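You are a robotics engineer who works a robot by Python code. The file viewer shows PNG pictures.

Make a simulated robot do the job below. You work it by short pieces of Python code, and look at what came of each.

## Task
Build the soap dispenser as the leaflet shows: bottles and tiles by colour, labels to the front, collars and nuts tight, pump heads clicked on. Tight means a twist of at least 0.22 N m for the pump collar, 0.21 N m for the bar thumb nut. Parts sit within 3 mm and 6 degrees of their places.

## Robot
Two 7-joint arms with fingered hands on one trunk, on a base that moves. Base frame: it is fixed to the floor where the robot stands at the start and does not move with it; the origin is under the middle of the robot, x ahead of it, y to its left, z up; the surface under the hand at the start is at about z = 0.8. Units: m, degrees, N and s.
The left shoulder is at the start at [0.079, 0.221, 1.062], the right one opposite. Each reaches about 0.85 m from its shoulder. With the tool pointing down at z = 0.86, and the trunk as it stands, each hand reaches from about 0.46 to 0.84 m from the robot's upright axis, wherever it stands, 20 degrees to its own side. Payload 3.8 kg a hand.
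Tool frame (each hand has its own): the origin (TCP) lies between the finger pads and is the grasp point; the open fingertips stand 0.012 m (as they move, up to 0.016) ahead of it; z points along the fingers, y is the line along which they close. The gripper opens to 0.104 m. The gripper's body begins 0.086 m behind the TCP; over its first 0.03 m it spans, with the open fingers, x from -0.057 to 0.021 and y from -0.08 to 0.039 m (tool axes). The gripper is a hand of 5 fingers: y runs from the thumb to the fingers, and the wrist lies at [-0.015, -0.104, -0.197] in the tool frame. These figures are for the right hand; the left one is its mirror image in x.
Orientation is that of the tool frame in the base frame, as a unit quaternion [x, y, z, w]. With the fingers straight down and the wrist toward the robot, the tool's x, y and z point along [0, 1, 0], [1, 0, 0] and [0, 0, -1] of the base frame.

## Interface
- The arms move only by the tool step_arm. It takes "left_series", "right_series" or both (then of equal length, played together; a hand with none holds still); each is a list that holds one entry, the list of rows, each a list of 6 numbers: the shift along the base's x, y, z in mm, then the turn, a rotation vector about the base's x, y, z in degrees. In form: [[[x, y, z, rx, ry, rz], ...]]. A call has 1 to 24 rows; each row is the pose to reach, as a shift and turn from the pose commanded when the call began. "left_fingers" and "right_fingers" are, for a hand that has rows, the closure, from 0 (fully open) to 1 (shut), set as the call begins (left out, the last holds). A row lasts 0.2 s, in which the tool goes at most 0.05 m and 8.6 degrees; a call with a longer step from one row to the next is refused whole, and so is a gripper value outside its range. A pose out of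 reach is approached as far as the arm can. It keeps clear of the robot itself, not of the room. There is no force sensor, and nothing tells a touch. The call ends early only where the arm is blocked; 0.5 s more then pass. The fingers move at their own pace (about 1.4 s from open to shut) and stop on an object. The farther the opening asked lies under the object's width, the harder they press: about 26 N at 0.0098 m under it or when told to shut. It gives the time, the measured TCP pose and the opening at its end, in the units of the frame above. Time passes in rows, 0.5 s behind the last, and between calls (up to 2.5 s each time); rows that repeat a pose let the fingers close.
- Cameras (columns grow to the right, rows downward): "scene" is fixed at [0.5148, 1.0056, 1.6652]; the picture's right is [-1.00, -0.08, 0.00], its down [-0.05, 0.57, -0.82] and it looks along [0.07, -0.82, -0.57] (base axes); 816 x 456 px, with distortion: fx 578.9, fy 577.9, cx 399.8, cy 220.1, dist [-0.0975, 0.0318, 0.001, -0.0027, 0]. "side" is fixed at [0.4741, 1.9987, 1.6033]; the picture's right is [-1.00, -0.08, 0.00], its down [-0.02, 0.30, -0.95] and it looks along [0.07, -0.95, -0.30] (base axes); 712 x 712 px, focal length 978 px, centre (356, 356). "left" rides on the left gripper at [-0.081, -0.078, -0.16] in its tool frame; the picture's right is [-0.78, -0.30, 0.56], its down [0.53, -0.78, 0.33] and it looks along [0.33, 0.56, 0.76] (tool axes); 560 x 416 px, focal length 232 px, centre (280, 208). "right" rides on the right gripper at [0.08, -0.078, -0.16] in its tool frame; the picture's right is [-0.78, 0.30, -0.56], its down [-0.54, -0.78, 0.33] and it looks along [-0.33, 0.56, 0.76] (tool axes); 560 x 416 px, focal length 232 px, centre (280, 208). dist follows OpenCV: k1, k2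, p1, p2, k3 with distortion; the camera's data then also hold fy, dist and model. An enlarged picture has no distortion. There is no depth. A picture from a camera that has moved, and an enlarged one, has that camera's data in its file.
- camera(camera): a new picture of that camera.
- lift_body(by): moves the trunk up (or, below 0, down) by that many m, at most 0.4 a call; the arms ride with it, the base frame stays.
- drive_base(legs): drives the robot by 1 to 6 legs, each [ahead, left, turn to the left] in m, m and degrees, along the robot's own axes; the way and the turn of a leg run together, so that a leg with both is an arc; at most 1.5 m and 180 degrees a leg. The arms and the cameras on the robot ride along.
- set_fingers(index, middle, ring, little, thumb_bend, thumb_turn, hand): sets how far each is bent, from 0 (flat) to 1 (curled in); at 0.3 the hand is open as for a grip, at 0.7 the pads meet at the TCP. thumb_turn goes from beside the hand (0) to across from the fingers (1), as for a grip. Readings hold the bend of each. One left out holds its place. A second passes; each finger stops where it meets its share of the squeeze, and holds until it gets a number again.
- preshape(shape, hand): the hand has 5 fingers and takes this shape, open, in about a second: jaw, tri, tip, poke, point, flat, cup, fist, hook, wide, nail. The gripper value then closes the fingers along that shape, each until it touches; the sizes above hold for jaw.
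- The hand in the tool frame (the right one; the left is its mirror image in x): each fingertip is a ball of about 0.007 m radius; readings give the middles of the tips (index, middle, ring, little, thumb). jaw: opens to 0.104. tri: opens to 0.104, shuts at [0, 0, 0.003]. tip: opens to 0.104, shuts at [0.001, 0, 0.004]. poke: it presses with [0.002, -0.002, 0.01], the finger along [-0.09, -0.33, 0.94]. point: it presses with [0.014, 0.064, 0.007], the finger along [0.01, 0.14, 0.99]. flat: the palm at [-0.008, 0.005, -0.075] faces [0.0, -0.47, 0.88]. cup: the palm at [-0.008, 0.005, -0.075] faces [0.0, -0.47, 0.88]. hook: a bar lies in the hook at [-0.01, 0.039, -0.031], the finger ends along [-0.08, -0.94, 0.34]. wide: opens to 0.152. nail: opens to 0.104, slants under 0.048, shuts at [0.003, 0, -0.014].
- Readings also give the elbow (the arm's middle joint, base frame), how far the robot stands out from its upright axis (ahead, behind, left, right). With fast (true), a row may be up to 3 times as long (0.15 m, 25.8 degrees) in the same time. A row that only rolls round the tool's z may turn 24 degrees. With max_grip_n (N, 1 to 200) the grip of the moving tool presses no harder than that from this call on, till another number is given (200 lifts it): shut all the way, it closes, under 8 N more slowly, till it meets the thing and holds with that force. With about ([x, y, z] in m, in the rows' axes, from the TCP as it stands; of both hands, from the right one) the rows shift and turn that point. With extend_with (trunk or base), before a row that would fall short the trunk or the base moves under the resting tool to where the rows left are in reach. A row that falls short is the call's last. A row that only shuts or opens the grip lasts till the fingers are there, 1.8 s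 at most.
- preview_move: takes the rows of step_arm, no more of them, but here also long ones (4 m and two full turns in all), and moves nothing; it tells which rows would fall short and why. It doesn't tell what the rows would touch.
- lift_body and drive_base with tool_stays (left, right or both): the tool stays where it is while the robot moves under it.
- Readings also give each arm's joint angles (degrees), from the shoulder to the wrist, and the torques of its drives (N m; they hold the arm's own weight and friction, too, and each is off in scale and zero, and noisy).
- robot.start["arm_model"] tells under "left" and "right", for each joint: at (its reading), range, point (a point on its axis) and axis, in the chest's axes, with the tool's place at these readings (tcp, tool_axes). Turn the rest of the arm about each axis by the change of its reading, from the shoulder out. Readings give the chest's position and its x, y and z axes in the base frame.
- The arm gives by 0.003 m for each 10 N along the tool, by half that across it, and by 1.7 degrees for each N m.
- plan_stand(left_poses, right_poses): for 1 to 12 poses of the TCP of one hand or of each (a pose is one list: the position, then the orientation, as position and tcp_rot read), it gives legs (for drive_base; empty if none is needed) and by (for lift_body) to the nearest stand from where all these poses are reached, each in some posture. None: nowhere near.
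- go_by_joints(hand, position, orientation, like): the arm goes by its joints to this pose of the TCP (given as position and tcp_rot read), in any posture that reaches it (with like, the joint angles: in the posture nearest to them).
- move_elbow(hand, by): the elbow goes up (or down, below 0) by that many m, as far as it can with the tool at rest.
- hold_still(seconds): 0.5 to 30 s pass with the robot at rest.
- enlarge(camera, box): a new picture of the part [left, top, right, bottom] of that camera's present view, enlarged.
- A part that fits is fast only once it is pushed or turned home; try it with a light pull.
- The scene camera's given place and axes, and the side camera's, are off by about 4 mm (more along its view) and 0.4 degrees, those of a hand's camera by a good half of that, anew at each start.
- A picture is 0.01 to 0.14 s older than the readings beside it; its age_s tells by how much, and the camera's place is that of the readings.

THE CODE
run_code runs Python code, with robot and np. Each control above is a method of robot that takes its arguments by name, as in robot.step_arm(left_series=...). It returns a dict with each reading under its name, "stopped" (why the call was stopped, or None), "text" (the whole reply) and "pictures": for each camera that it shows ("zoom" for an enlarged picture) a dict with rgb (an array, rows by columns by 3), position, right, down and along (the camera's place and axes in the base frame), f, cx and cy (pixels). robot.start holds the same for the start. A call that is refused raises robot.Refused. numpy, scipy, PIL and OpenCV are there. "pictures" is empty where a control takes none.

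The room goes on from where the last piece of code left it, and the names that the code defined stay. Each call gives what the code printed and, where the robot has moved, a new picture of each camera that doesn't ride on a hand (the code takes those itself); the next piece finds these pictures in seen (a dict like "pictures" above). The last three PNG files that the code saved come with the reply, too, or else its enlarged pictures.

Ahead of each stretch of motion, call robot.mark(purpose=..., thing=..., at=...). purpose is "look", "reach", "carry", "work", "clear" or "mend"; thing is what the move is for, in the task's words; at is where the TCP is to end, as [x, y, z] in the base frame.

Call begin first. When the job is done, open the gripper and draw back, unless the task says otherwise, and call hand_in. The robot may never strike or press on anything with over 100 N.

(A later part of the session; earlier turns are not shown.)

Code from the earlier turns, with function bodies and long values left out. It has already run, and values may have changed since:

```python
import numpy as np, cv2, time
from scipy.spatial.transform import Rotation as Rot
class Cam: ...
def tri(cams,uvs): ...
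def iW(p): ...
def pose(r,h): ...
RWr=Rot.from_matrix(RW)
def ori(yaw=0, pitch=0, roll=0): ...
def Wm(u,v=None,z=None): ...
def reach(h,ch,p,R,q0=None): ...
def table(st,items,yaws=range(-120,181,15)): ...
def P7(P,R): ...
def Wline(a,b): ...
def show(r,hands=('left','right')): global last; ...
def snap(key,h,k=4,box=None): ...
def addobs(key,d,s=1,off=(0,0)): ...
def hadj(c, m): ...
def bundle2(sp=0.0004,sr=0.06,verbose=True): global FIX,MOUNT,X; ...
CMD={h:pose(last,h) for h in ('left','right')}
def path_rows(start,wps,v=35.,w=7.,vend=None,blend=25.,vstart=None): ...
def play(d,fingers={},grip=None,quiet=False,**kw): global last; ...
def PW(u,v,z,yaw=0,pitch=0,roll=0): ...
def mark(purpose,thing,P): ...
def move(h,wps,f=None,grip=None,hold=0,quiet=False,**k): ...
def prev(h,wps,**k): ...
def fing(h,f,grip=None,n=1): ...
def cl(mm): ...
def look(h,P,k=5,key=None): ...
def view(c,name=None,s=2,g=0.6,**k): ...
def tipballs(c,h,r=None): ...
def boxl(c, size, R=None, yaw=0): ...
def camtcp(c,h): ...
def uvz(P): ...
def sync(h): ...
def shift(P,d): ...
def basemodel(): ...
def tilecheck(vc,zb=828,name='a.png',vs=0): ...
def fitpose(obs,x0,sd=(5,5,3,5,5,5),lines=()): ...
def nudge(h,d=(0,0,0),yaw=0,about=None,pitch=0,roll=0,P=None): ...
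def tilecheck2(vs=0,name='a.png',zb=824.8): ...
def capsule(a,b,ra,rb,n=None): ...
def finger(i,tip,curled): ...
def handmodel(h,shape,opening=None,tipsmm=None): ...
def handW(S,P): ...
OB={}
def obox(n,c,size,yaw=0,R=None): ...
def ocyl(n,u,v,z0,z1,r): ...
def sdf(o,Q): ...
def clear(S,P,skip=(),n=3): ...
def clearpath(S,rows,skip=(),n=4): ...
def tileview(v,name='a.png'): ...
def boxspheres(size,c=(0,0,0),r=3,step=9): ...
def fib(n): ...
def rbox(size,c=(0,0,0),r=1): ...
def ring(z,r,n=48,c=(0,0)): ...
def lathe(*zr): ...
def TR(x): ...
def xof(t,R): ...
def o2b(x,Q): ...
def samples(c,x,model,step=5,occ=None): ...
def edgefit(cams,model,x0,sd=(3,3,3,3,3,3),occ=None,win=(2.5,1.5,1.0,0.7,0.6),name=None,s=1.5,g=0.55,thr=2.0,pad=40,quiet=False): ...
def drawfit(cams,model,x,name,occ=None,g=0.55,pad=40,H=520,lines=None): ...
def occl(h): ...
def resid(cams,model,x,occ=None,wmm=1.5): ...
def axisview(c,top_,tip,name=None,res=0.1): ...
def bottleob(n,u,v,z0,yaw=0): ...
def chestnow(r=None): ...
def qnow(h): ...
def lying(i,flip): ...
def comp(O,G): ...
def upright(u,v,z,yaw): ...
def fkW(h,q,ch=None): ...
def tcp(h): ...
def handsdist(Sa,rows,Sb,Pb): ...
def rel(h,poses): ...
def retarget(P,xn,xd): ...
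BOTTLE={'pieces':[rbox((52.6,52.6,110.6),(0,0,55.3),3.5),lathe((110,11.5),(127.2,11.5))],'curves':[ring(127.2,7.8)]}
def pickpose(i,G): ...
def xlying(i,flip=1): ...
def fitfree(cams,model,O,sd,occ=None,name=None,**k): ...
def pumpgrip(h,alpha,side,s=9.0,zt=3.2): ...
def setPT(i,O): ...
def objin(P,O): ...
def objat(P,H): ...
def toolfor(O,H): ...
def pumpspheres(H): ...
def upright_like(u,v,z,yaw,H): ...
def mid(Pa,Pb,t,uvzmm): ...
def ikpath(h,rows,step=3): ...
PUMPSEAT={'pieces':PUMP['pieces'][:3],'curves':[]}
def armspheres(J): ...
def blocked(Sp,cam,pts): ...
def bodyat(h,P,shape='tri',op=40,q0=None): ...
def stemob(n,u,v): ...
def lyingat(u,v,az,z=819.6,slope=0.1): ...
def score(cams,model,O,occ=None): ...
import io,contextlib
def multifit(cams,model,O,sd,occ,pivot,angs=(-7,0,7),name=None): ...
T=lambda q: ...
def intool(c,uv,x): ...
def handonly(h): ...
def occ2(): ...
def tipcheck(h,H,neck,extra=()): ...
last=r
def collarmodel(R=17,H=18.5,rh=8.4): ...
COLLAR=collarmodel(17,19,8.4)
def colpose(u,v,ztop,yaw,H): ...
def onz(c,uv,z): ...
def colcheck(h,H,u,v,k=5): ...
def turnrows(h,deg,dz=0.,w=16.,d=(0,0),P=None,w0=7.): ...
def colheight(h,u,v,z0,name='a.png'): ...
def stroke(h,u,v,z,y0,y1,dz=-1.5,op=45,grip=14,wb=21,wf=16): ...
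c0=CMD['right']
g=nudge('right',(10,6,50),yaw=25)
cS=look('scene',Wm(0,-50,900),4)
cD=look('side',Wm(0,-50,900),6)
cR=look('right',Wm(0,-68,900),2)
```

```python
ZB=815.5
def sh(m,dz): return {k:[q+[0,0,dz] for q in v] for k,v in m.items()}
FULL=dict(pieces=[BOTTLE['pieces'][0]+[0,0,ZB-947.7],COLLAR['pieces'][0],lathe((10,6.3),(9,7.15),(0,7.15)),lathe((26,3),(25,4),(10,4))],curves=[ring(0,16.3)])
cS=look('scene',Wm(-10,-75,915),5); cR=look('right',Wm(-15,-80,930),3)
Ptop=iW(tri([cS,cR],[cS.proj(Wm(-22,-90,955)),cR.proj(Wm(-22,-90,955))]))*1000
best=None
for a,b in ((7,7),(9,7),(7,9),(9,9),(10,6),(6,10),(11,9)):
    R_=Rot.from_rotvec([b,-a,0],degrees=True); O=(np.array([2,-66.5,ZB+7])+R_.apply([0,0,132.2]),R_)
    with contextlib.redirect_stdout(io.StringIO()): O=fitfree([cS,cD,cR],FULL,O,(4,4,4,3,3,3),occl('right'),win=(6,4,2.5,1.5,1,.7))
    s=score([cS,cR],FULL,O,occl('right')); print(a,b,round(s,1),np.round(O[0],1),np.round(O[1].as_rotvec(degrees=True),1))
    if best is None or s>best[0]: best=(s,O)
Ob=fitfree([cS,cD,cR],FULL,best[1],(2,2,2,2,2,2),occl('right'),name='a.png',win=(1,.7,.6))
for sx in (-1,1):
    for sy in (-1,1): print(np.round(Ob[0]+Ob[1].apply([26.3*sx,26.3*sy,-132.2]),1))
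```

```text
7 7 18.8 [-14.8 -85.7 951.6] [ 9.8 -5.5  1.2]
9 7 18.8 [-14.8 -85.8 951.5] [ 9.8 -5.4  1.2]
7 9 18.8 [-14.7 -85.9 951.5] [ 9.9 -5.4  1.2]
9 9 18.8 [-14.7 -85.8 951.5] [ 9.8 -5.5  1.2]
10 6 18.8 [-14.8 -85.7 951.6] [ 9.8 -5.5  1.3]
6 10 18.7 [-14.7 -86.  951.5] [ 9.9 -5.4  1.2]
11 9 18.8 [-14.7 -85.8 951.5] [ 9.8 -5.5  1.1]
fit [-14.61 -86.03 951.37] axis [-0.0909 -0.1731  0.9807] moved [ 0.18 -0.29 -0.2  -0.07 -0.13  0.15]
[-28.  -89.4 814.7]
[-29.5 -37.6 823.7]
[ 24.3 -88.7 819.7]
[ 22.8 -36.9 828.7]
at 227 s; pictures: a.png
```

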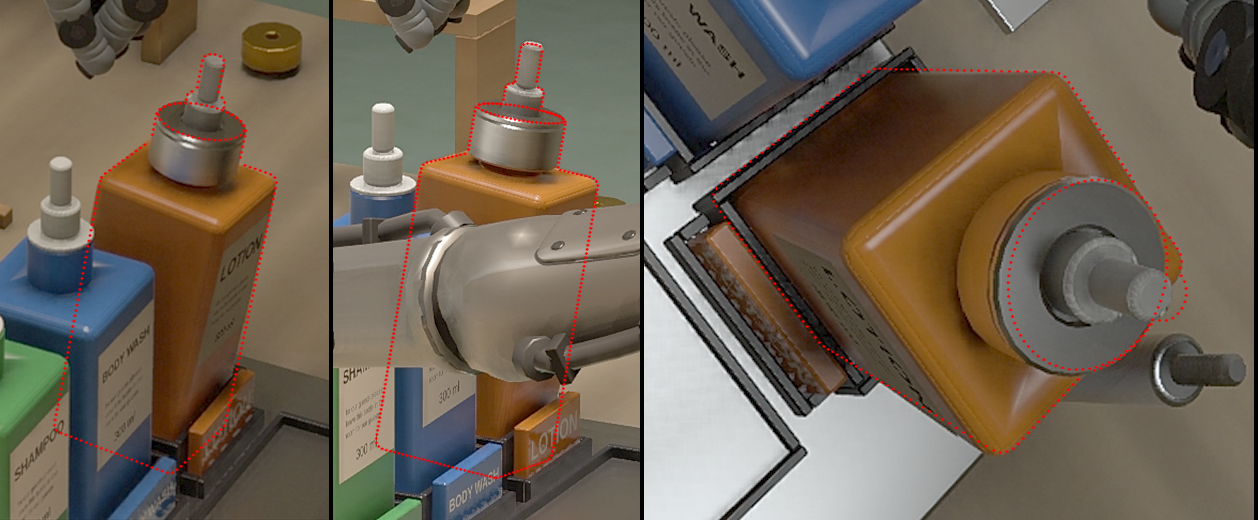

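```python
Ob=(np.array([-15.0,-85.2,951.6]),Ob[1])
Rt=RWr*Rot.from_rotvec([9.8,-5.4,0],degrees=True)*RWr.inv()*ori(40)
ax=Ob[1].apply([0,0,1]); gT=(Wm(Ob[0]-3.0*ax+[0,0.8,0]),Rt); pre=(Wm(Ob[0]+38*ax+[0,0.8,0]),Rt)
Sh=handmodel('right','tri',50)
rows=[CMD['right']]+path_rows(CMD['right'],[pre,gT],v=12,w=4,vend=3,blend=10)
print(clearpath(Sh,rows,skip=('p_orange','b_orange')),len(rows)); prev('right',[pre,gT])
mark('mend','orange bottle',gT)
r=play({'right':rows},{'right':cl(50)})
cS=look('scene',Wm(-15,-85,945),6); cR=look('right',Wm(-15,-85,950),4); cD=look('side',Wm(-15,-85,945),6)
O=fitfree([cS,cD,cR],dict(pieces=FULL['pieces'][1:],curves=FULL['curves']),Ob,(3,3,2,.001,1,1),occl('right'),name='a.png',pad=70)
print(objin(tcp('right'),O)[0],last['right_joint torques'])
```

```text
[(27.7, 'postR', (0, -31, 5), 10), (30.3, 'b_blue', (9, 31, 5), 10), (31.0, 'studR', (0, -31, 5), 10), (35.6, 'p_bluea', (9, 31, 5), 10)] 11
every row is in reach
right fingertips at the last pose, as now bent (base frame): [[0.567, -0.233, 0.947], [0.558, -0.255, 0.95], [0.555, -0.276, 1.012], [0.556, -0.289, 1.015], [0.563, -0.241, 0.951]]
right uvz [-13.6 -84.  948.6] yaw/pitch/roll [40.4 10.3  3.7] open 0.0495 tri q [82.5, 56.7, -93.2, 118.6, 54.9, -38.3, 37.0]
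   err mm [ 1.2 -0.1 -0.1] deg [-0.38 -0.08  0.02] t 230.3
fit [-15.89 -84.25 952.72] axis [-0.1185 -0.1407  0.9829] moved [-0.89  0.95  1.12 -0.    1.61 -1.89]
[ 1.0677 -0.1267 -3.6308] [9.72, 0.61, 7.45, 4.18, -0.15, 0.54, 0.34]
at 230 s; pictures: scene, side, a.png
```

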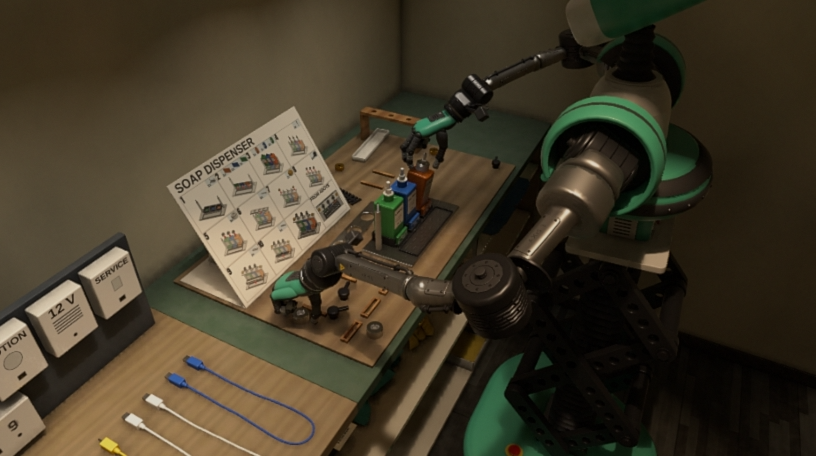

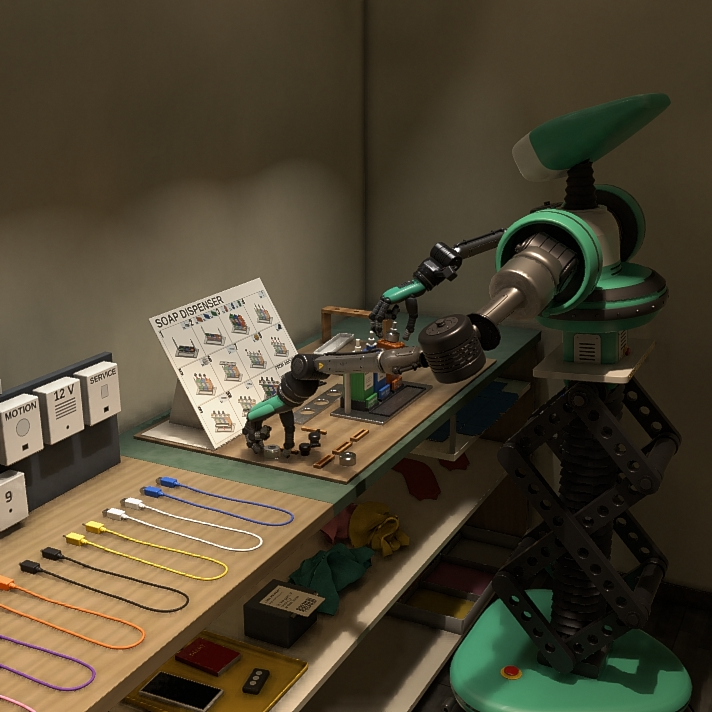

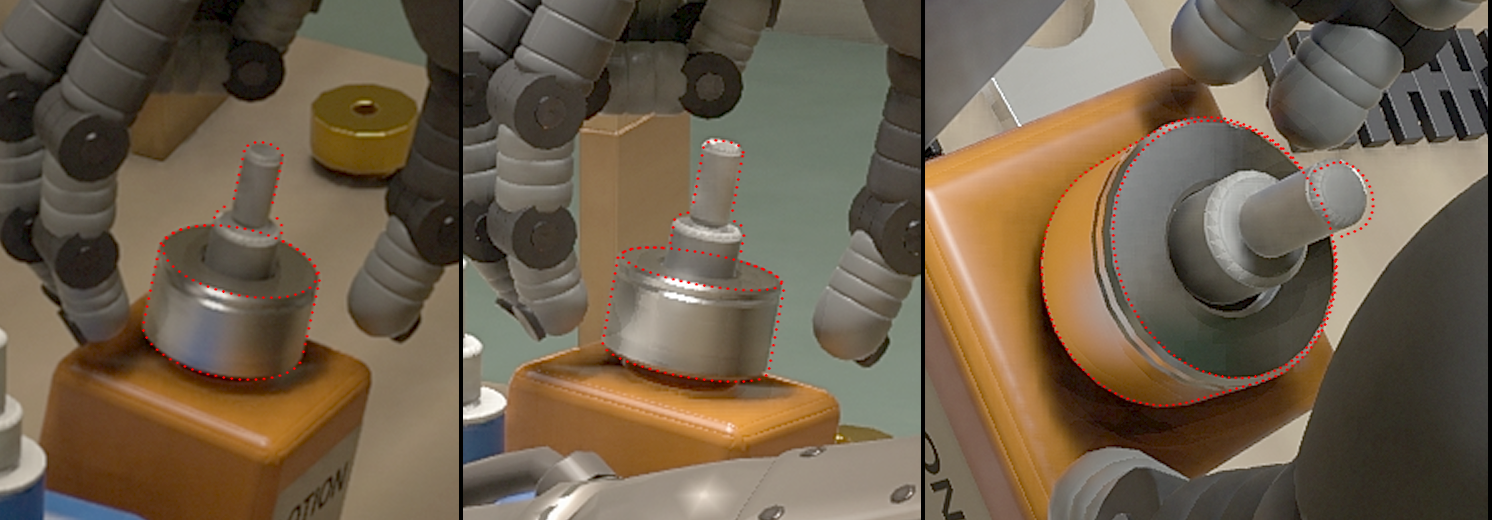

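```python
r=fing('right',1.0,grip=12)
g=PW(0.2,-67.6,944.2,40)
mark('mend','orange bottle',g)
r=move('right',[mid(CMD['right'],g,0.5,(-7,-76,948.2)),g],v=5,w=2,vstart=3,vend=3,blend=5)
print(last['right_joint torques'],last['right_fingertips'])
cS=look('scene',Wm(0,-68,905),5); cR=look('right',Wm(0,-68,930),3); cD=look('side',Wm(0,-68,905),6)
Ob=fitfree([cS,cD,cR],FULL,(np.array([0,-68.4,947.7]),Rot.identity()),(3,3,2,3,2,2),occl('right'),name='a.png',win=(4,2.5,1.5,1,.7)); print(Ob[1].as_rotvec(degrees=True))
```

```text
right uvz [-13.5 -83.9 948.4] yaw/pitch/roll [40.4 10.3  3.7] open 0.0284 tri q [82.4, 56.7, -93.1, 118.6, 54.8, -38.3, 37.0]
   err mm [ 1.2  0.  -0.3] deg [-0.38 -0.08  0.02] t 232.0
right uvz [ -1.1 -68.4 946.1] yaw/pitch/roll [40.   0.1  0.1] open 0.0266 tri q [86.8, 45.9, -93.8, 110.2, 62.6, -50.6, 33.2]
   err mm [-1.3 -0.8  1.9] deg [ 0.11 -0.03 -0.03] t 233.8
[11.62, 0.09, 7.81, 3.51, -0.21, 0.57, 0.36] [[0.0094, 0.0195, 0.0039], [-0.0089, 0.019, 0.0037], [-0.0246, -0.0049, -0.0654], [-0.035, -0.0052, -0.0714], [-0.0016, -0.0217, 0.003]]
fit [ -0.66 -68.16 947.94] axis [-0.0251  0.0322  0.9992] moved [-0.66  0.24  0.24 -3.61  1.55 -1.75]
[-1.7993 -1.4957 -3.5824]
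at 234 s; pictures: scene, side, a.png
```

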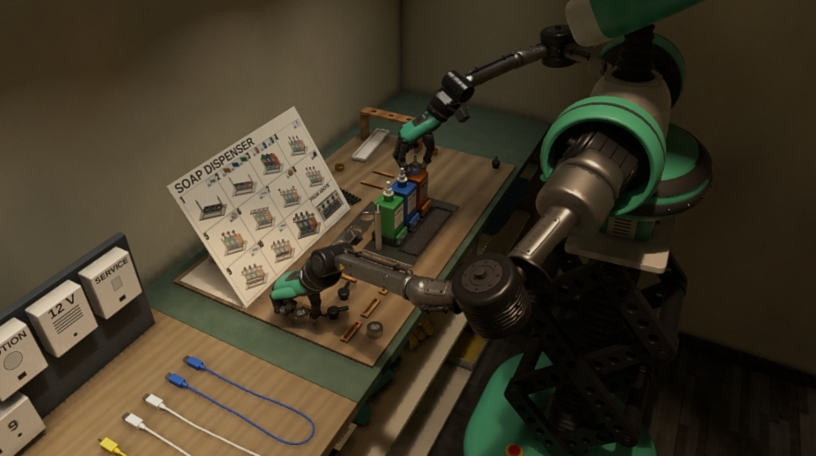

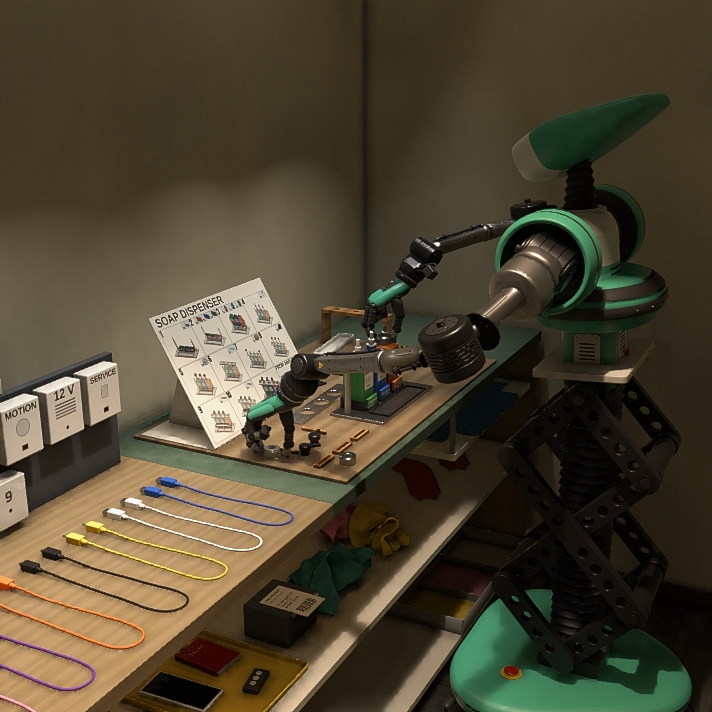

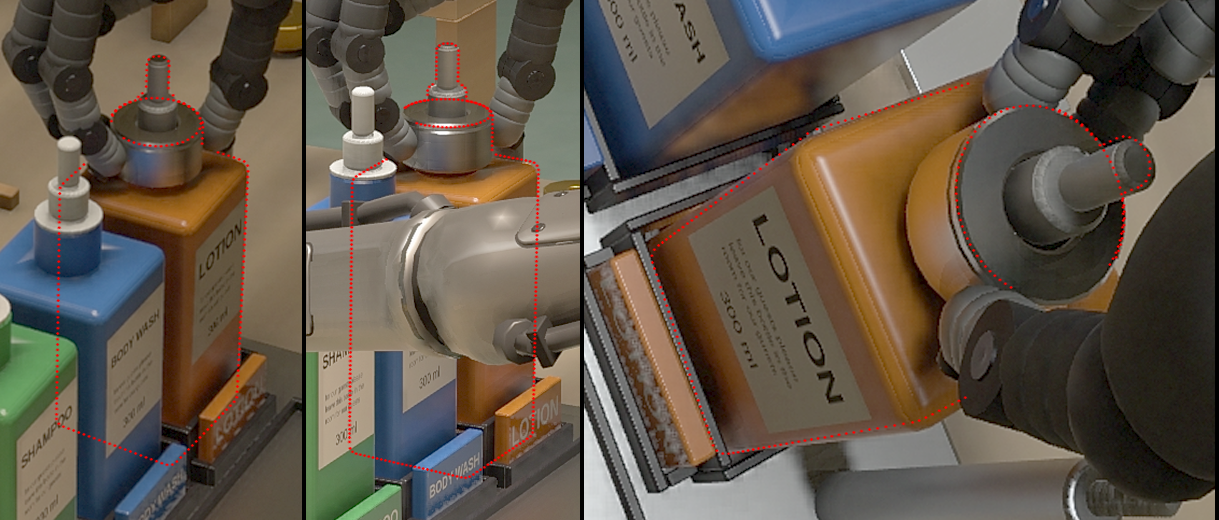

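```python
def inhand(h,model=None,z=-3.2):
    """collar's place in the tool frame from the hand camera alone"""
    c0=Cam(robot.camera(camera=h)['pictures'][h]); P=camtcp(c0,h)
    O=objat(P,(np.array([0,0,z]),Rot.from_euler('x',180,degrees=True))); c=look(h,Wm(O[0]),4)
    x=edgefit([c],model or COLLAR,np.r_[O[0],0,0,0],(4,4,.8,.001,.001,.001),handW(handonly(h),P),quiet=True,win=(5,3,2,1,.7),name='c.png',pad=60)
    return objin(P,(x[:3],Rot.identity()))[0]
def tstat(h,model=None,z=-3.2):
    T=last[h+'_joint torques']; F=np.array(last[h+'_fingertips'])*1000; q=inhand(h,model,z)
    print('yaw %.1f (%.1f) T567'%(uvz(CMD[h])[3],uvz(pose(last,h))[3]),T[4:],'T1',T[0],'idx',F[0],'mid',F[1],'thumb',F[4],'open %.1f'%(last[h+'_opening']*1000),'part',np.round(q,1)); return T[6],F,q
mark('work','pump collar',CMD['right'])
r=play({'right':[nudge('right',yaw=-2),nudge('right',yaw=-4)]},{'right':cl(20)},grip=22,quiet=True)
t7,F,q=tstat('right')
for i in range(3):
    if t7>0.58 or F[4][0]<-6.5 or q[0]<-3.5: break
    r=play({'right':[nudge('right',yaw=-4)]},quiet=True); t7,F,q=tstat('right')
```

```text
yaw 36.0 (36.3) T567 [-0.1, 0.41, 0.28] T1 11.17 idx [ 9.1 18.9  3.9] mid [-7.6 18.1  4.6] thumb [ -1.6 -21.7   3. ] open 24.3 part [-0.  -0.3 -2.4]
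yaw 32.0 (31.8) T567 [-0.35, 0.28, 0.41] T1 11.79 idx [ 9.1 18.9  3.9] mid [-9.2 18.7  5.1] thumb [ -2.6 -21.9   2.3] open 24.4 part [-0.5 -0.1 -2.2]
yaw 28.0 (28.5) T567 [-0.32, 0.16, 0.45] T1 11.82 idx [ 9.1 18.9  3.9] mid [-9.2 18.7  5.1] thumb [ -2.5 -22.1   3.5] open 24.3 part [-1.  -0.4 -2.2]
yaw 24.0 (24.5) T567 [-0.04, 0.0, 0.43] T1 11.53 idx [ 9.7 17.8  4.2] mid [-8.  18.6  3.8] thumb [ -2.5 -22.1   3.5] open 23.8 part [-0.7 -0.2 -2.2]
at 237 s; pictures: scene, side, c.png
```

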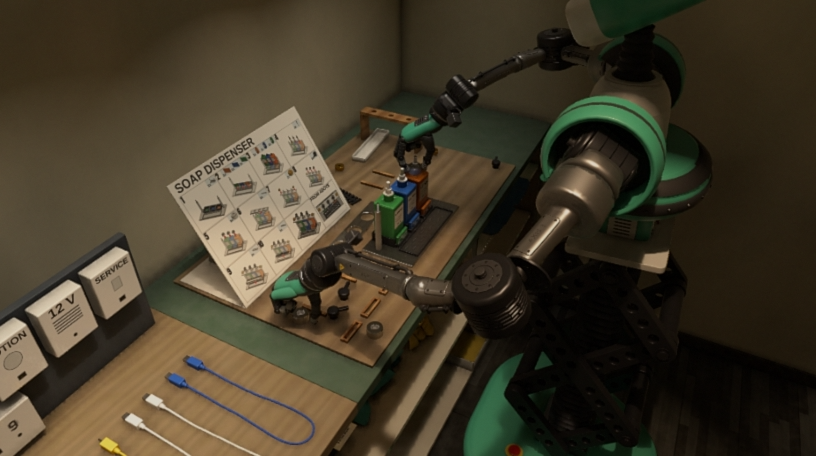

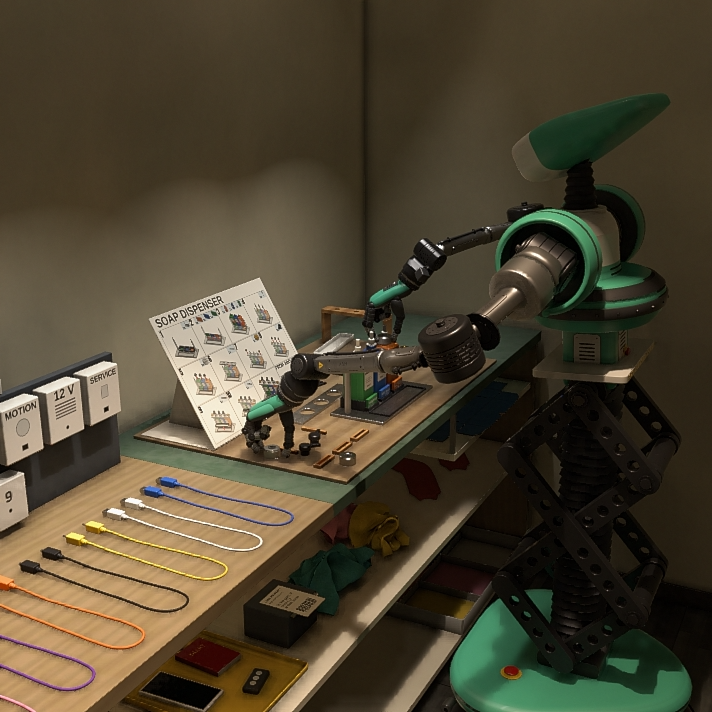

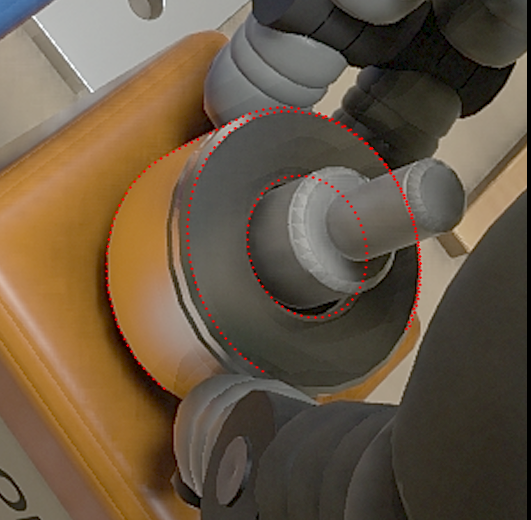

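```python
for i in range(4):
    if t7>0.58 or F[4][0]<-6.0 or q[0]<-3.0: break
    r=play({'right':[nudge('right',yaw=-4)]},quiet=True); t7,F,q=tstat('right')
cS=look('scene',Wm(0,-68,905),5); cR=look('right',Wm(0,-68,930),3); cD=look('side',Wm(0,-68,905),6)
Ob=fitfree([cS,cD,cR],FULL,Ob,(3,3,2,3,2,2),occl('right'),name='a.png',win=(4,2.5,1.5,1,.7)); print(Ob[1].as_rotvec(degrees=True))
```

```text
yaw 20.0 (20.5) T567 [-0.05, 0.38, 0.54] T1 10.56 idx [10.6 18.4  3.8] mid [-8.9 18.4  4.4] thumb [ -2.1 -22.4   3.2] open 24.5 part [ 1.1 -0.2 -2.3]
yaw 16.0 (16.7) T567 [-0.34, 0.28, 0.58] T1 11.34 idx [ 9.2 18.7  4.1] mid [-10.8  18.4   3.3] thumb [  0.9 -22.2   3.5] open 25.0 part [-0.   0.2 -2.5]
yaw 12.0 (12.4) T567 [-0.51, 0.11, 0.6] T1 11.73 idx [10.  17.8  4. ] mid [-10.8  18.4   3.3] thumb [  0.9 -22.2   3.5] open 24.9 part [-0.8  0.1 -2.4]
fit [ -0.29 -68.47 947.71] axis [ 0.0014 -0.0022  1.    ] moved [ 0.37 -0.3  -0.23 -0.07 -1.52  1.97]
[ 0.1235  0.0819 -3.6319]
at 239 s; pictures: scene, side, c.png, a.png
```

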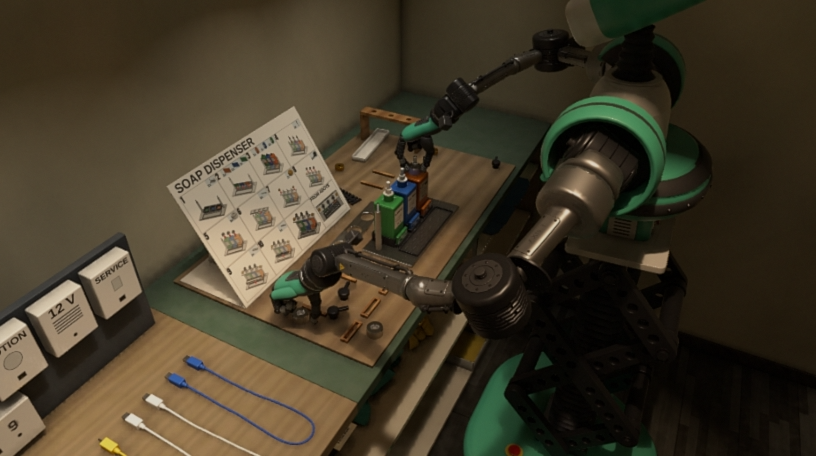

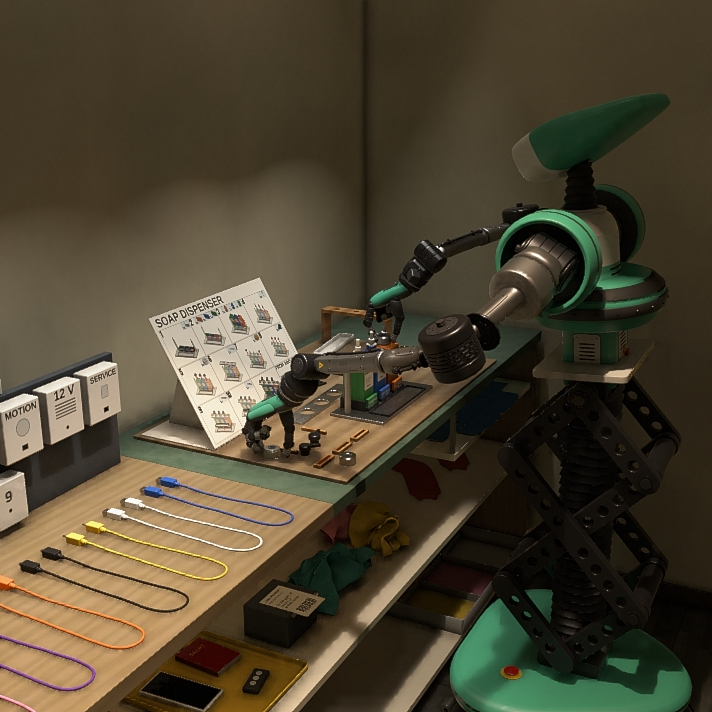

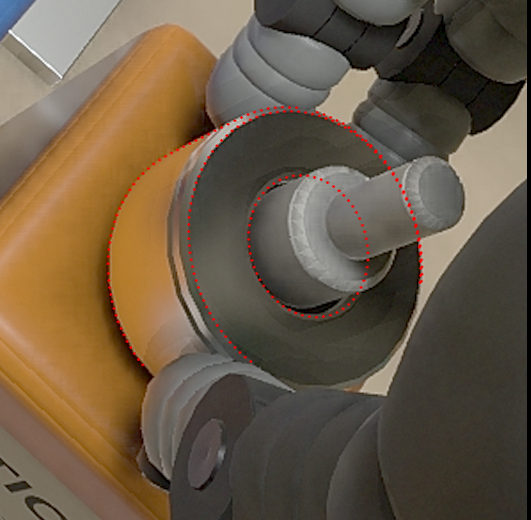

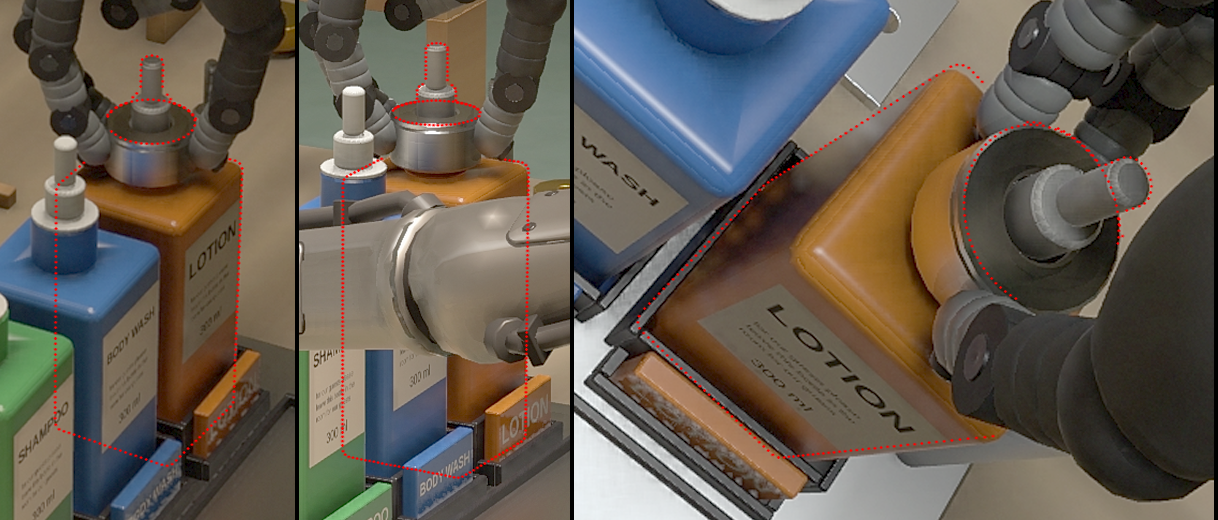

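```python
r=play({'right':[nudge('right',yaw=-4)]},quiet=True); t7,F,q=tstat('right')
mark('clear','pump collar',shift(CMD['right'],(0,0,50)))
r=play({'right':[nudge('right',yaw=3),nudge('right',yaw=6)]},quiet=True); t7,F,q=tstat('right')
r=fing('right',cl(45)); print(last['right_joint torques'])
cS=look('scene',Wm(0,-68,905),5); cR=look('right',Wm(0,-68,930),3); cD=look('side',Wm(0,-68,905),6)
Ob=fitfree([cS,cD,cR],FULL,Ob,(3,3,2,3,1,1),occl('right'),name='a.png',win=(4,2.5,1.5,1,.7)); print(Ob[1].as_rotvec(degrees=True))
```

```text
yaw 8.0 (8.7) T567 [-0.49, -0.04, 0.61] T1 12.11 idx [10.  17.8  4.1] mid [-10.   19.5   3.4] thumb [ -1.4 -22.2   3.6] open 25.1 part [-1.6  0.1 -2.6]
yaw 14.0 (14.4) T567 [-0.43, 0.38, 0.47] T1 11.92 idx [ 9.2 17.7  3.7] mid [-10.6  17.9   4.1] thumb [  1.9 -22.7   3.3] open 25.1 part [-0.6  0.1 -2.4]
right uvz [  0.1 -66.7 945.7] yaw/pitch/roll [14.1  0.1  0.3] open 0.0444 tri q [84.9, 41.3, -92.4, 113.7, 46.3, -67.5, 67.4]
   err mm [-0.1  0.9  1.5] deg [ 0.36 -0.05  0.13] t 241.5
[11.78, -0.38, 7.22, 3.54, -0.38, 0.21, 0.33]
fit [ -0.2  -68.72 947.61] axis [ 0.0068 -0.0145  0.9999] moved [ 0.09 -0.25 -0.09 -0.24 -0.31  0.71]
[ 0.8202  0.4158 -3.8704]
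at 242 s; pictures: scene, side, c.png, a.png
```

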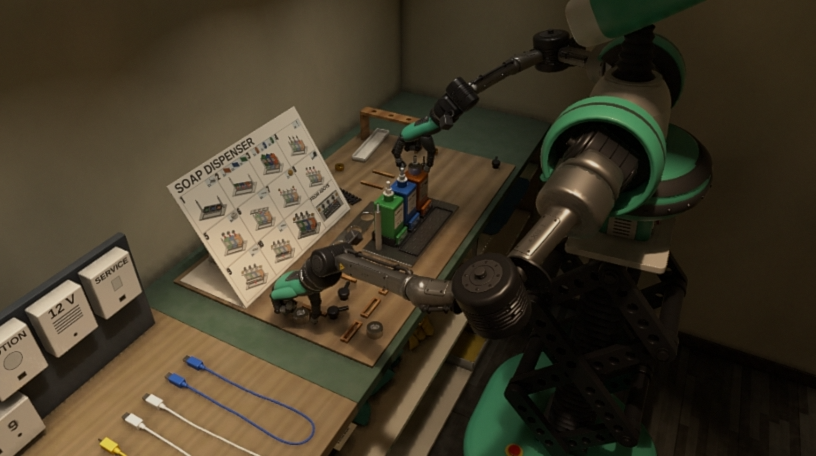

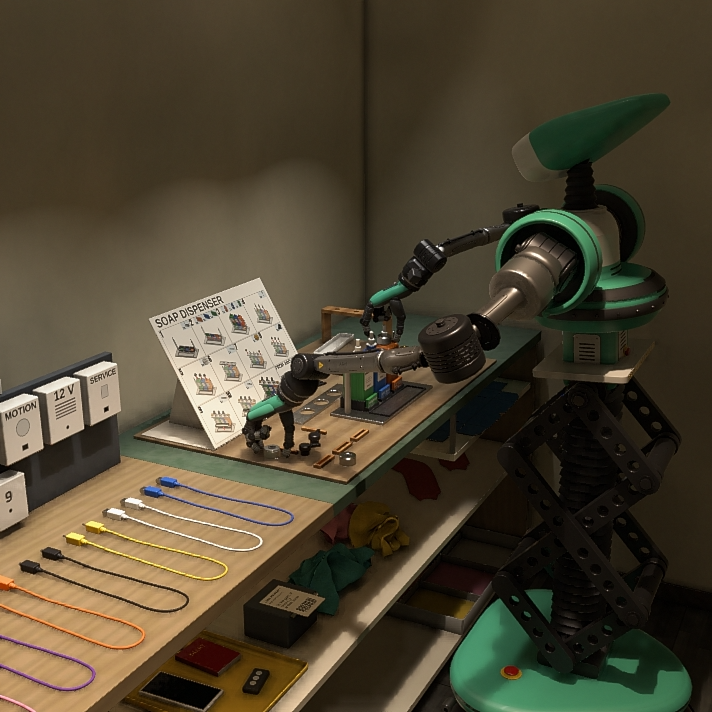

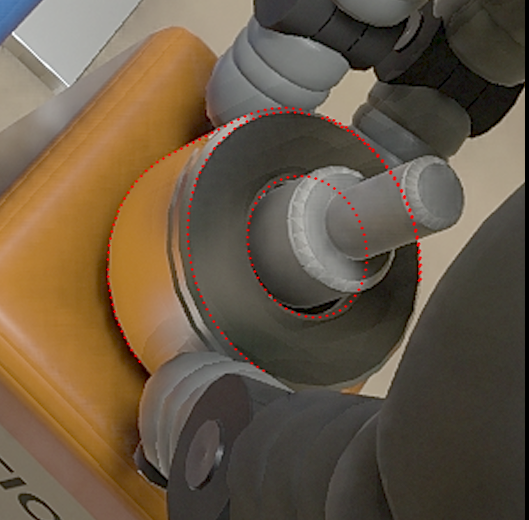

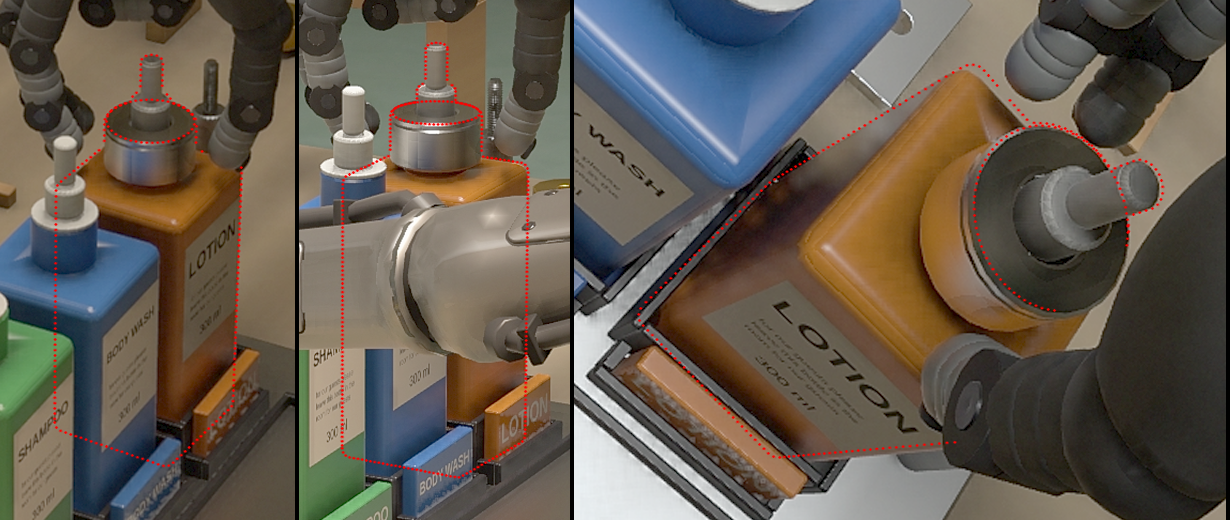

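```python
ocyl('c_orange',-0.2,-68.5,928.7,947.7,17); stemob('p_orange',-0.2,-68.5); bottleob('b_orange',-0.2,-68.5) if False else None
print(OB['rack'],OB['rack1'],OB['rack2'])
Sh=handmodel('right','tri',42)
for yaw in (-45,-30,-15,0,20,45,70,90,110,135):
    P=PW(84.3,-374.1,821,yaw); q,e,m,J=reach('right',chestnow(),P[0],P[1],qnow('right'))
    print(yaw,clear(Sh,P,skip=('nutR','board'),n=2),round(e*1000,1),round(m),np.round(np.degrees(q)))
cS=look('scene',Wm(0,68,955),6); cD=look('side',Wm(0,68,955),6); cR=look('right',Wm(0,68,955),4)
xg=edgefit([cS,cR],PUMPSEAT,(0.3,68.2,943.2,0,0,0),(2,2,.2,.001,.001,.001),occl('right'),name='a.png',pad=60)
cS=look('scene',Wm(0,0,955),6);cR=look('right',Wm(0,0,955),4)
xb=edgefit([cS,cD,cR],PUMPSEAT,(1.3,-2,943.2,0,0,0),(2,2,.2,.001,.001,.001),occl('right'),name='b.png',pad=60)
```

```text
('box', array([ 230.5, -374. ,  900. ]), array([99.5, 20. ,  5. ]), array([[1., 0., 0.],
       [0., 1., 0.],
       [0., 0., 1.]])) ('box', array([ 136., -374.,  855.]), array([ 5., 20., 49.]), array([[1., 0., 0.],
       [0., 1., 0.],
       [0., 0., 1.]])) ('box', array([ 325., -374.,  855.]), array([ 5., 20., 49.]), array([[1., 0., 0.],
       [0., 1., 0.],
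       [0., 0., 1.]]))
-45 [(1.2, 'rack1', (10, 42, -32)), (6.8, 'rack', (12, 31, -70))] 0.0 47 [ 68.  53. -87.  83.  37. -68.  92.]
-30 [(-3.9, 'rack1', (10, 42, -32)), (4.5, 'rack', (12, 31, -70))] 0.0 58 [ 68.  57. -87.  86.  38. -57.  79.]
-15 [(-6.9, 'rack1', (-8, 49, -32)), (3.9, 'rack', (-8, 37, -70))] 0.0 58 [ 68.  60. -88.  86.  43. -46.  62.]
0 [(-11.1, 'rack1', (-8, 49, -32)), (0.7, 'rack', (-8, 37, -70))] 0.0 58 [ 69.  62. -89.  84.  56. -36.  39.]
20 [(-11.0, 'rack1', (-8, 49, -32)), (0.2, 'rack', (-8, 37, -70))] 0.0 57 [ 70.  61. -90.  77.  87. -30.  -6.]
45 [(-11.6, 'rack1', (-47, 22, -73)), (-8.5, 'rack', (-47, 22, -73))] 0.0 51 [ 65.  56. -78.  62. 113. -45. -56.]
70 [(-14.5, 'rack1', (-47, 22, -73)), (-13.9, 'rack', (-47, 16, -79))] 0.0 37 [ 66.  43. -71.  39. 117. -69. -89.]
90 [(-11.3, 'rack', (-47, 16, -79)), (-11.3, 'rack1', (-47, 16, -79))] 13.0 6 [  73.   26.  -74.    8.  116.  -87. -116.]
110 [(-4.1, 'rack', (-44, 4, -87)), (-3.7, 'rack1', (-44, 4, -87))] 37.3 17 [  75.   30.  -84.   19.  119.  -92. -125.]
135 [(5.0, 'rack', (-41, -7, -95)), (5.6, 'rack1', (-41, -7, -95))] 55.6 14 [  77.   27.  -89.   19.  114. -101. -144.]
fit [  0.49  68.43 943.3    0.     0.     0.  ] sd [0.06 0.06 0.09 0.   0.   0.  ] n [68, 110]
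fit [  0.7   -1.08 943.25  -0.     0.     0.  ] sd [0.06 0.06 0.09 0.   0.   0.  ] n [72, 71, 88]
at 242 s; pictures: a.png, b.png
```

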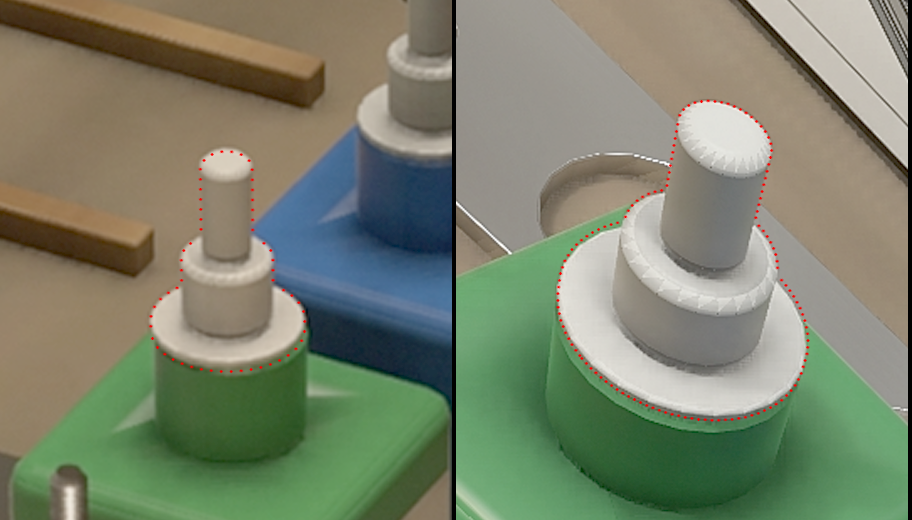

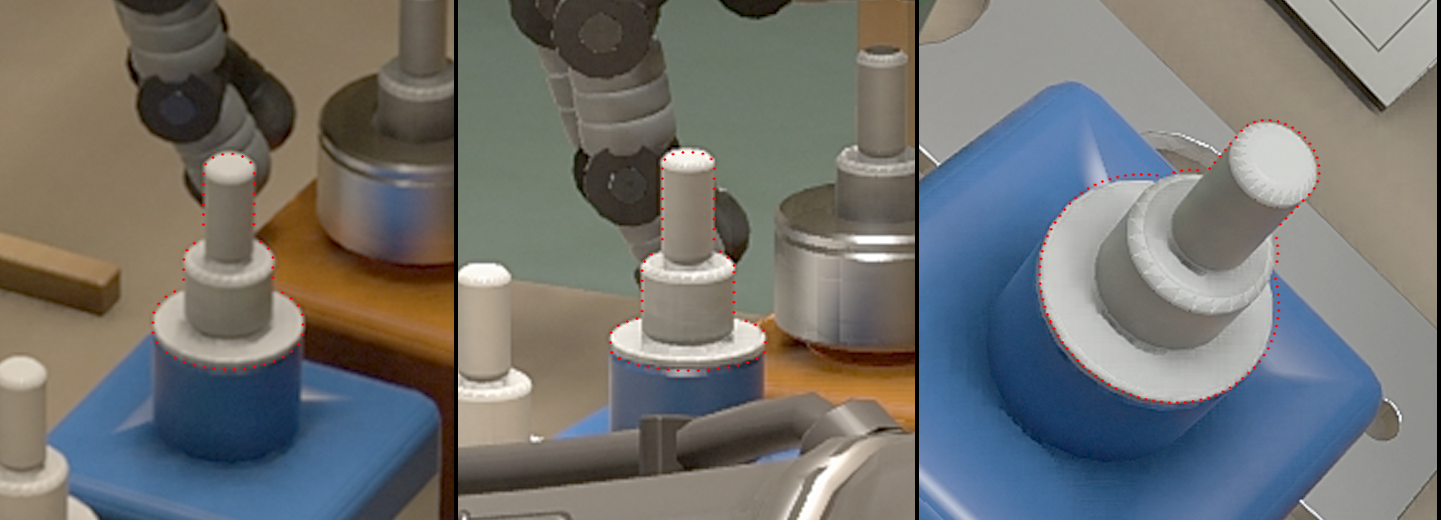

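```python
stemob('p_green',0.5,68.4); stemob('p_blue',0.7,-1.1)
cr=CMD['right']; up=shift(cr,(0,-2,48)); park=PW(45,-350,955,-35)
rr=path_rows(cr,[up,mid(up,park,0.5,(20,-210,1000)),park])
cl0=CMD['left']; HCL=(np.array([0,0,-3.0]),Rot.from_euler('x',180,degrees=True))
g=colpose(0.5,68.4,980,32,HCL)
rl=path_rows(cl0,[shift(cl0,(0,0,60)),mid(cl0,g,0.55,(15,220,1010)),mid(cl0,g,0.95,(1,75,1018)),shift(g,(0,0,25)),g],vend=5)
SL=np.vstack([handmodel('left','tri',25),[[0,0,7,19]]]); SR=handmodel('right','tri',45)
print(len(rr),len(rl),clearpath(SL,rl[:-2]),clearpath(SR,rr,n=3))
turn=[PW(0.5,68.4,948,y) for y in np.linspace(32,-140,10)]
print(robot.preview_move(left_series=[rel('left',rl[::2]+[g]+turn)])['text'][:200]); ikpath('left',rl[::2]+[g]+turn,1)
print([ (y,clear(handmodel('left','tri',45),PW(0.5,68.4,944,y),skip=('p_green','b_green'),n=1)[0][:2]) for y in range(45,-151,-15)])
mark('reach','pump collar',cl0)
r=play({'right':rr[:5],'left':[cl0]*5},{'left':1.0},grip=14,quiet=True); print(last['left_opening'])
rr2=rr[5:]; mark('carry','pump collar',PW(0.5,68.4,954))
print(min(handsdist(SL,[a],SR,b) for a,b in zip(rl,rr2+[park]*30)))
if 0.02<last['left_opening']<0.034:
    r=play({'right':rr2,'left':rl})
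    x,cH,cS,cD=colcheck('left',HCL,0.5,68.4)
```

```text
11 15 [(5.1, 'p_greenc', (0, 0, 7), 12), (11.5, 'board', (0, 0, 7), 0), (21.1, 'p_greenb', (0, 0, 7), 12), (33.3, 'head2', (0, -23, -3), 0)] [(9.7, 'c_orange', (0, -28, 5), 0), (13.8, 'p_orangeb', (0, -28, 5), 0), (15.0, 'p_orangea', (0, -28, 5), 0)]
every row is in reach
left fingertips at the last pose, as now bent (base frame): [[0.601, -0.111, 0.945], [0.606, -0.129, 0.945], [0.649, -0.132, 1.004], [0.653, -0.143, 1.01], [0.666, -0.101, 0.946]
ik margin/elbow z 51/1125 42/1141 33/1136 27/1133 23/1148 17/1186 18/1231 22/1235 23/1242 25/1224 30/1206 28/1187 29/1175 34/1167 41/1156 50/1142 40/1136 28/1144 19/1162 20/1166 [  83.   25.  -83.   64.  116.  -95. -101.]
[(45, (17.4, 'postL')), (30, (22.9, 'b_blue')), (15, (24.1, 'studL')), (0, (28.2, 'studL')), (-15, (22.7, 'b_blue')), (-30, (17.3, 'b_blue')), (-45, (13.4, 'b_blue')), (-60, (11.1, 'b_blue')), (-75, (10.5, 'b_blue')), (-90, (8.0, 'studL')), (-105, (7.2, 'p_bluec')), (-120, (11.3, 'b_blue')), (-135, (13.2, 'b_blue')), (-150, (12.6, 'p_bluec'))]
0.0251
141.3
right uvz [  43.9 -350.1  956.4] yaw/pitch/roll [-34.9   0.1   0.2] open 0.0444 tri q [85.1, 66.4, -89.5, 107.5, 47.2, -76.6, 83.0]
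left uvz [  2.   67.  977.9] yaw/pitch/roll [32.1  0.1 -0.3] open 0.0246 tri q [61.6, 27.6, -62.4, 110.1, 25.9, -112.6, 88.9]
   err mm [-1.1 -0.1  1.4] deg [ 0.14 -0.18  0.13] t 246.6
   err mm [ 1.5 -1.4  0.9] deg [-0.21 -0.29  0.06] t 246.6
by hand pose [  1.9  66.9 981. ] collar [  0.88  67.38 981.47   0.    -0.25  -0.07] hand cam: collar [ 0.69 67.34] stem [ 0.44 69.63] stem-collar [-0.25  2.29]
torques [16.1, 0.96, 10.35, 4.04, -0.6, 0.12, -0.07]
at 247 s; pictures: scene, side, a.png, b.png
```

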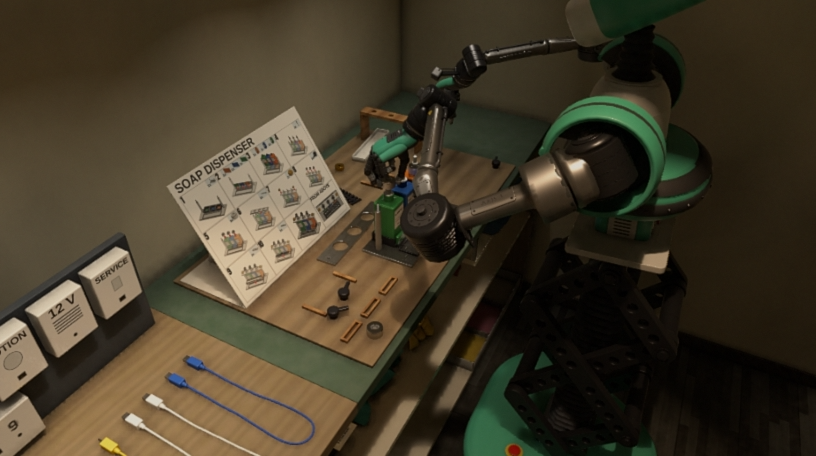

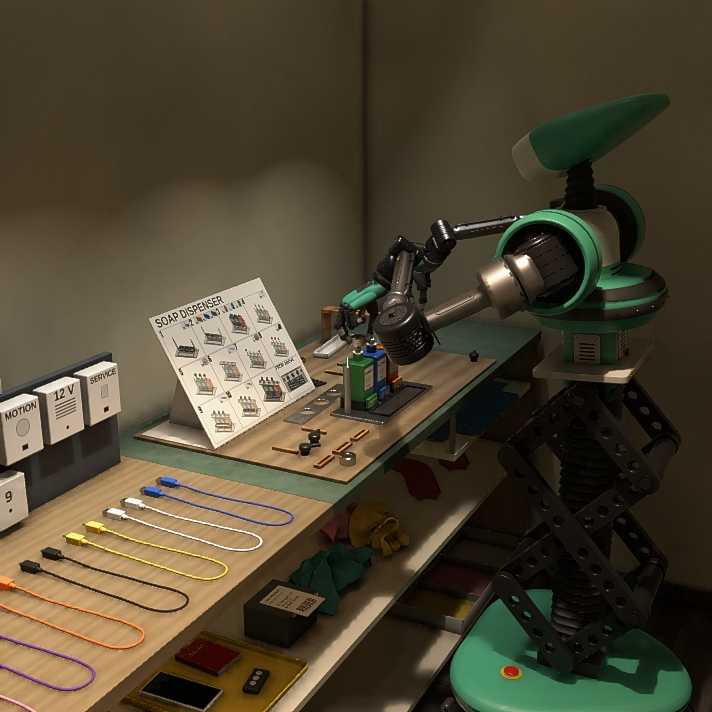

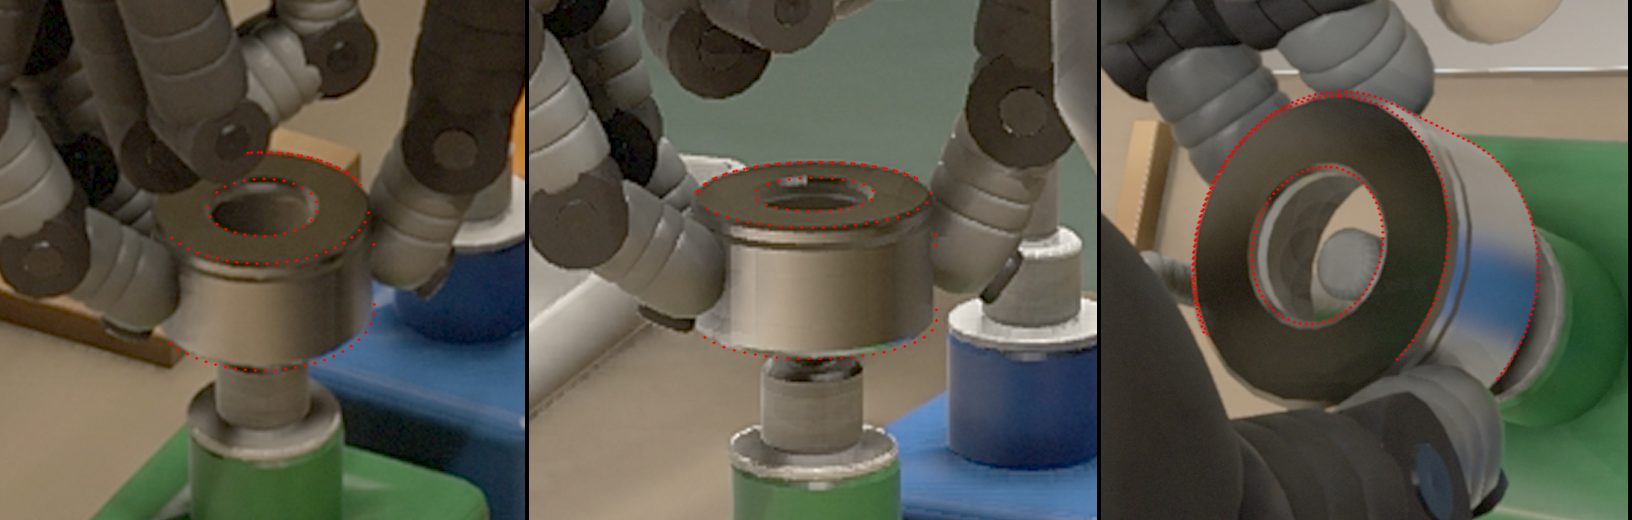

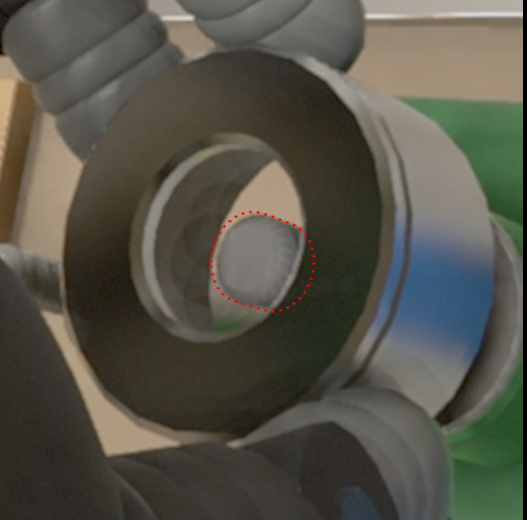

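```python
c0=CMD['left']
r=move('left',[shift(c0,(0.0,0.9,-3)),shift(c0,(0.0,0.9,-14))],v=5,vend=3,vstart=3,blend=3)
x,cH,cS,cD=colcheck('left',HCL,0.5,68.4)
```

```text
left uvz [  2.2  66.9 963.2] yaw/pitch/roll [32.   0.1 -0.3] open 0.0242 tri q [60.1, 28.1, -63.2, 109.9, 24.7, -111.0, 89.4]
   err mm [ 1.7 -2.4  0.2] deg [-0.21 -0.29 -0.03] t 247.8
by hand pose [  1.7  67.2 966. ] collar [ -0.14  68.59 966.59   0.     0.64  -1.08] hand cam: collar [-0.29 68.53] stem [ 0.27 68.87] stem-collar [0.56 0.34]
torques [16.07, 1.26, 10.19, 4.58, -0.62, 0.11, 0.0]
at 248 s; pictures: scene, side, a.png, b.png
```

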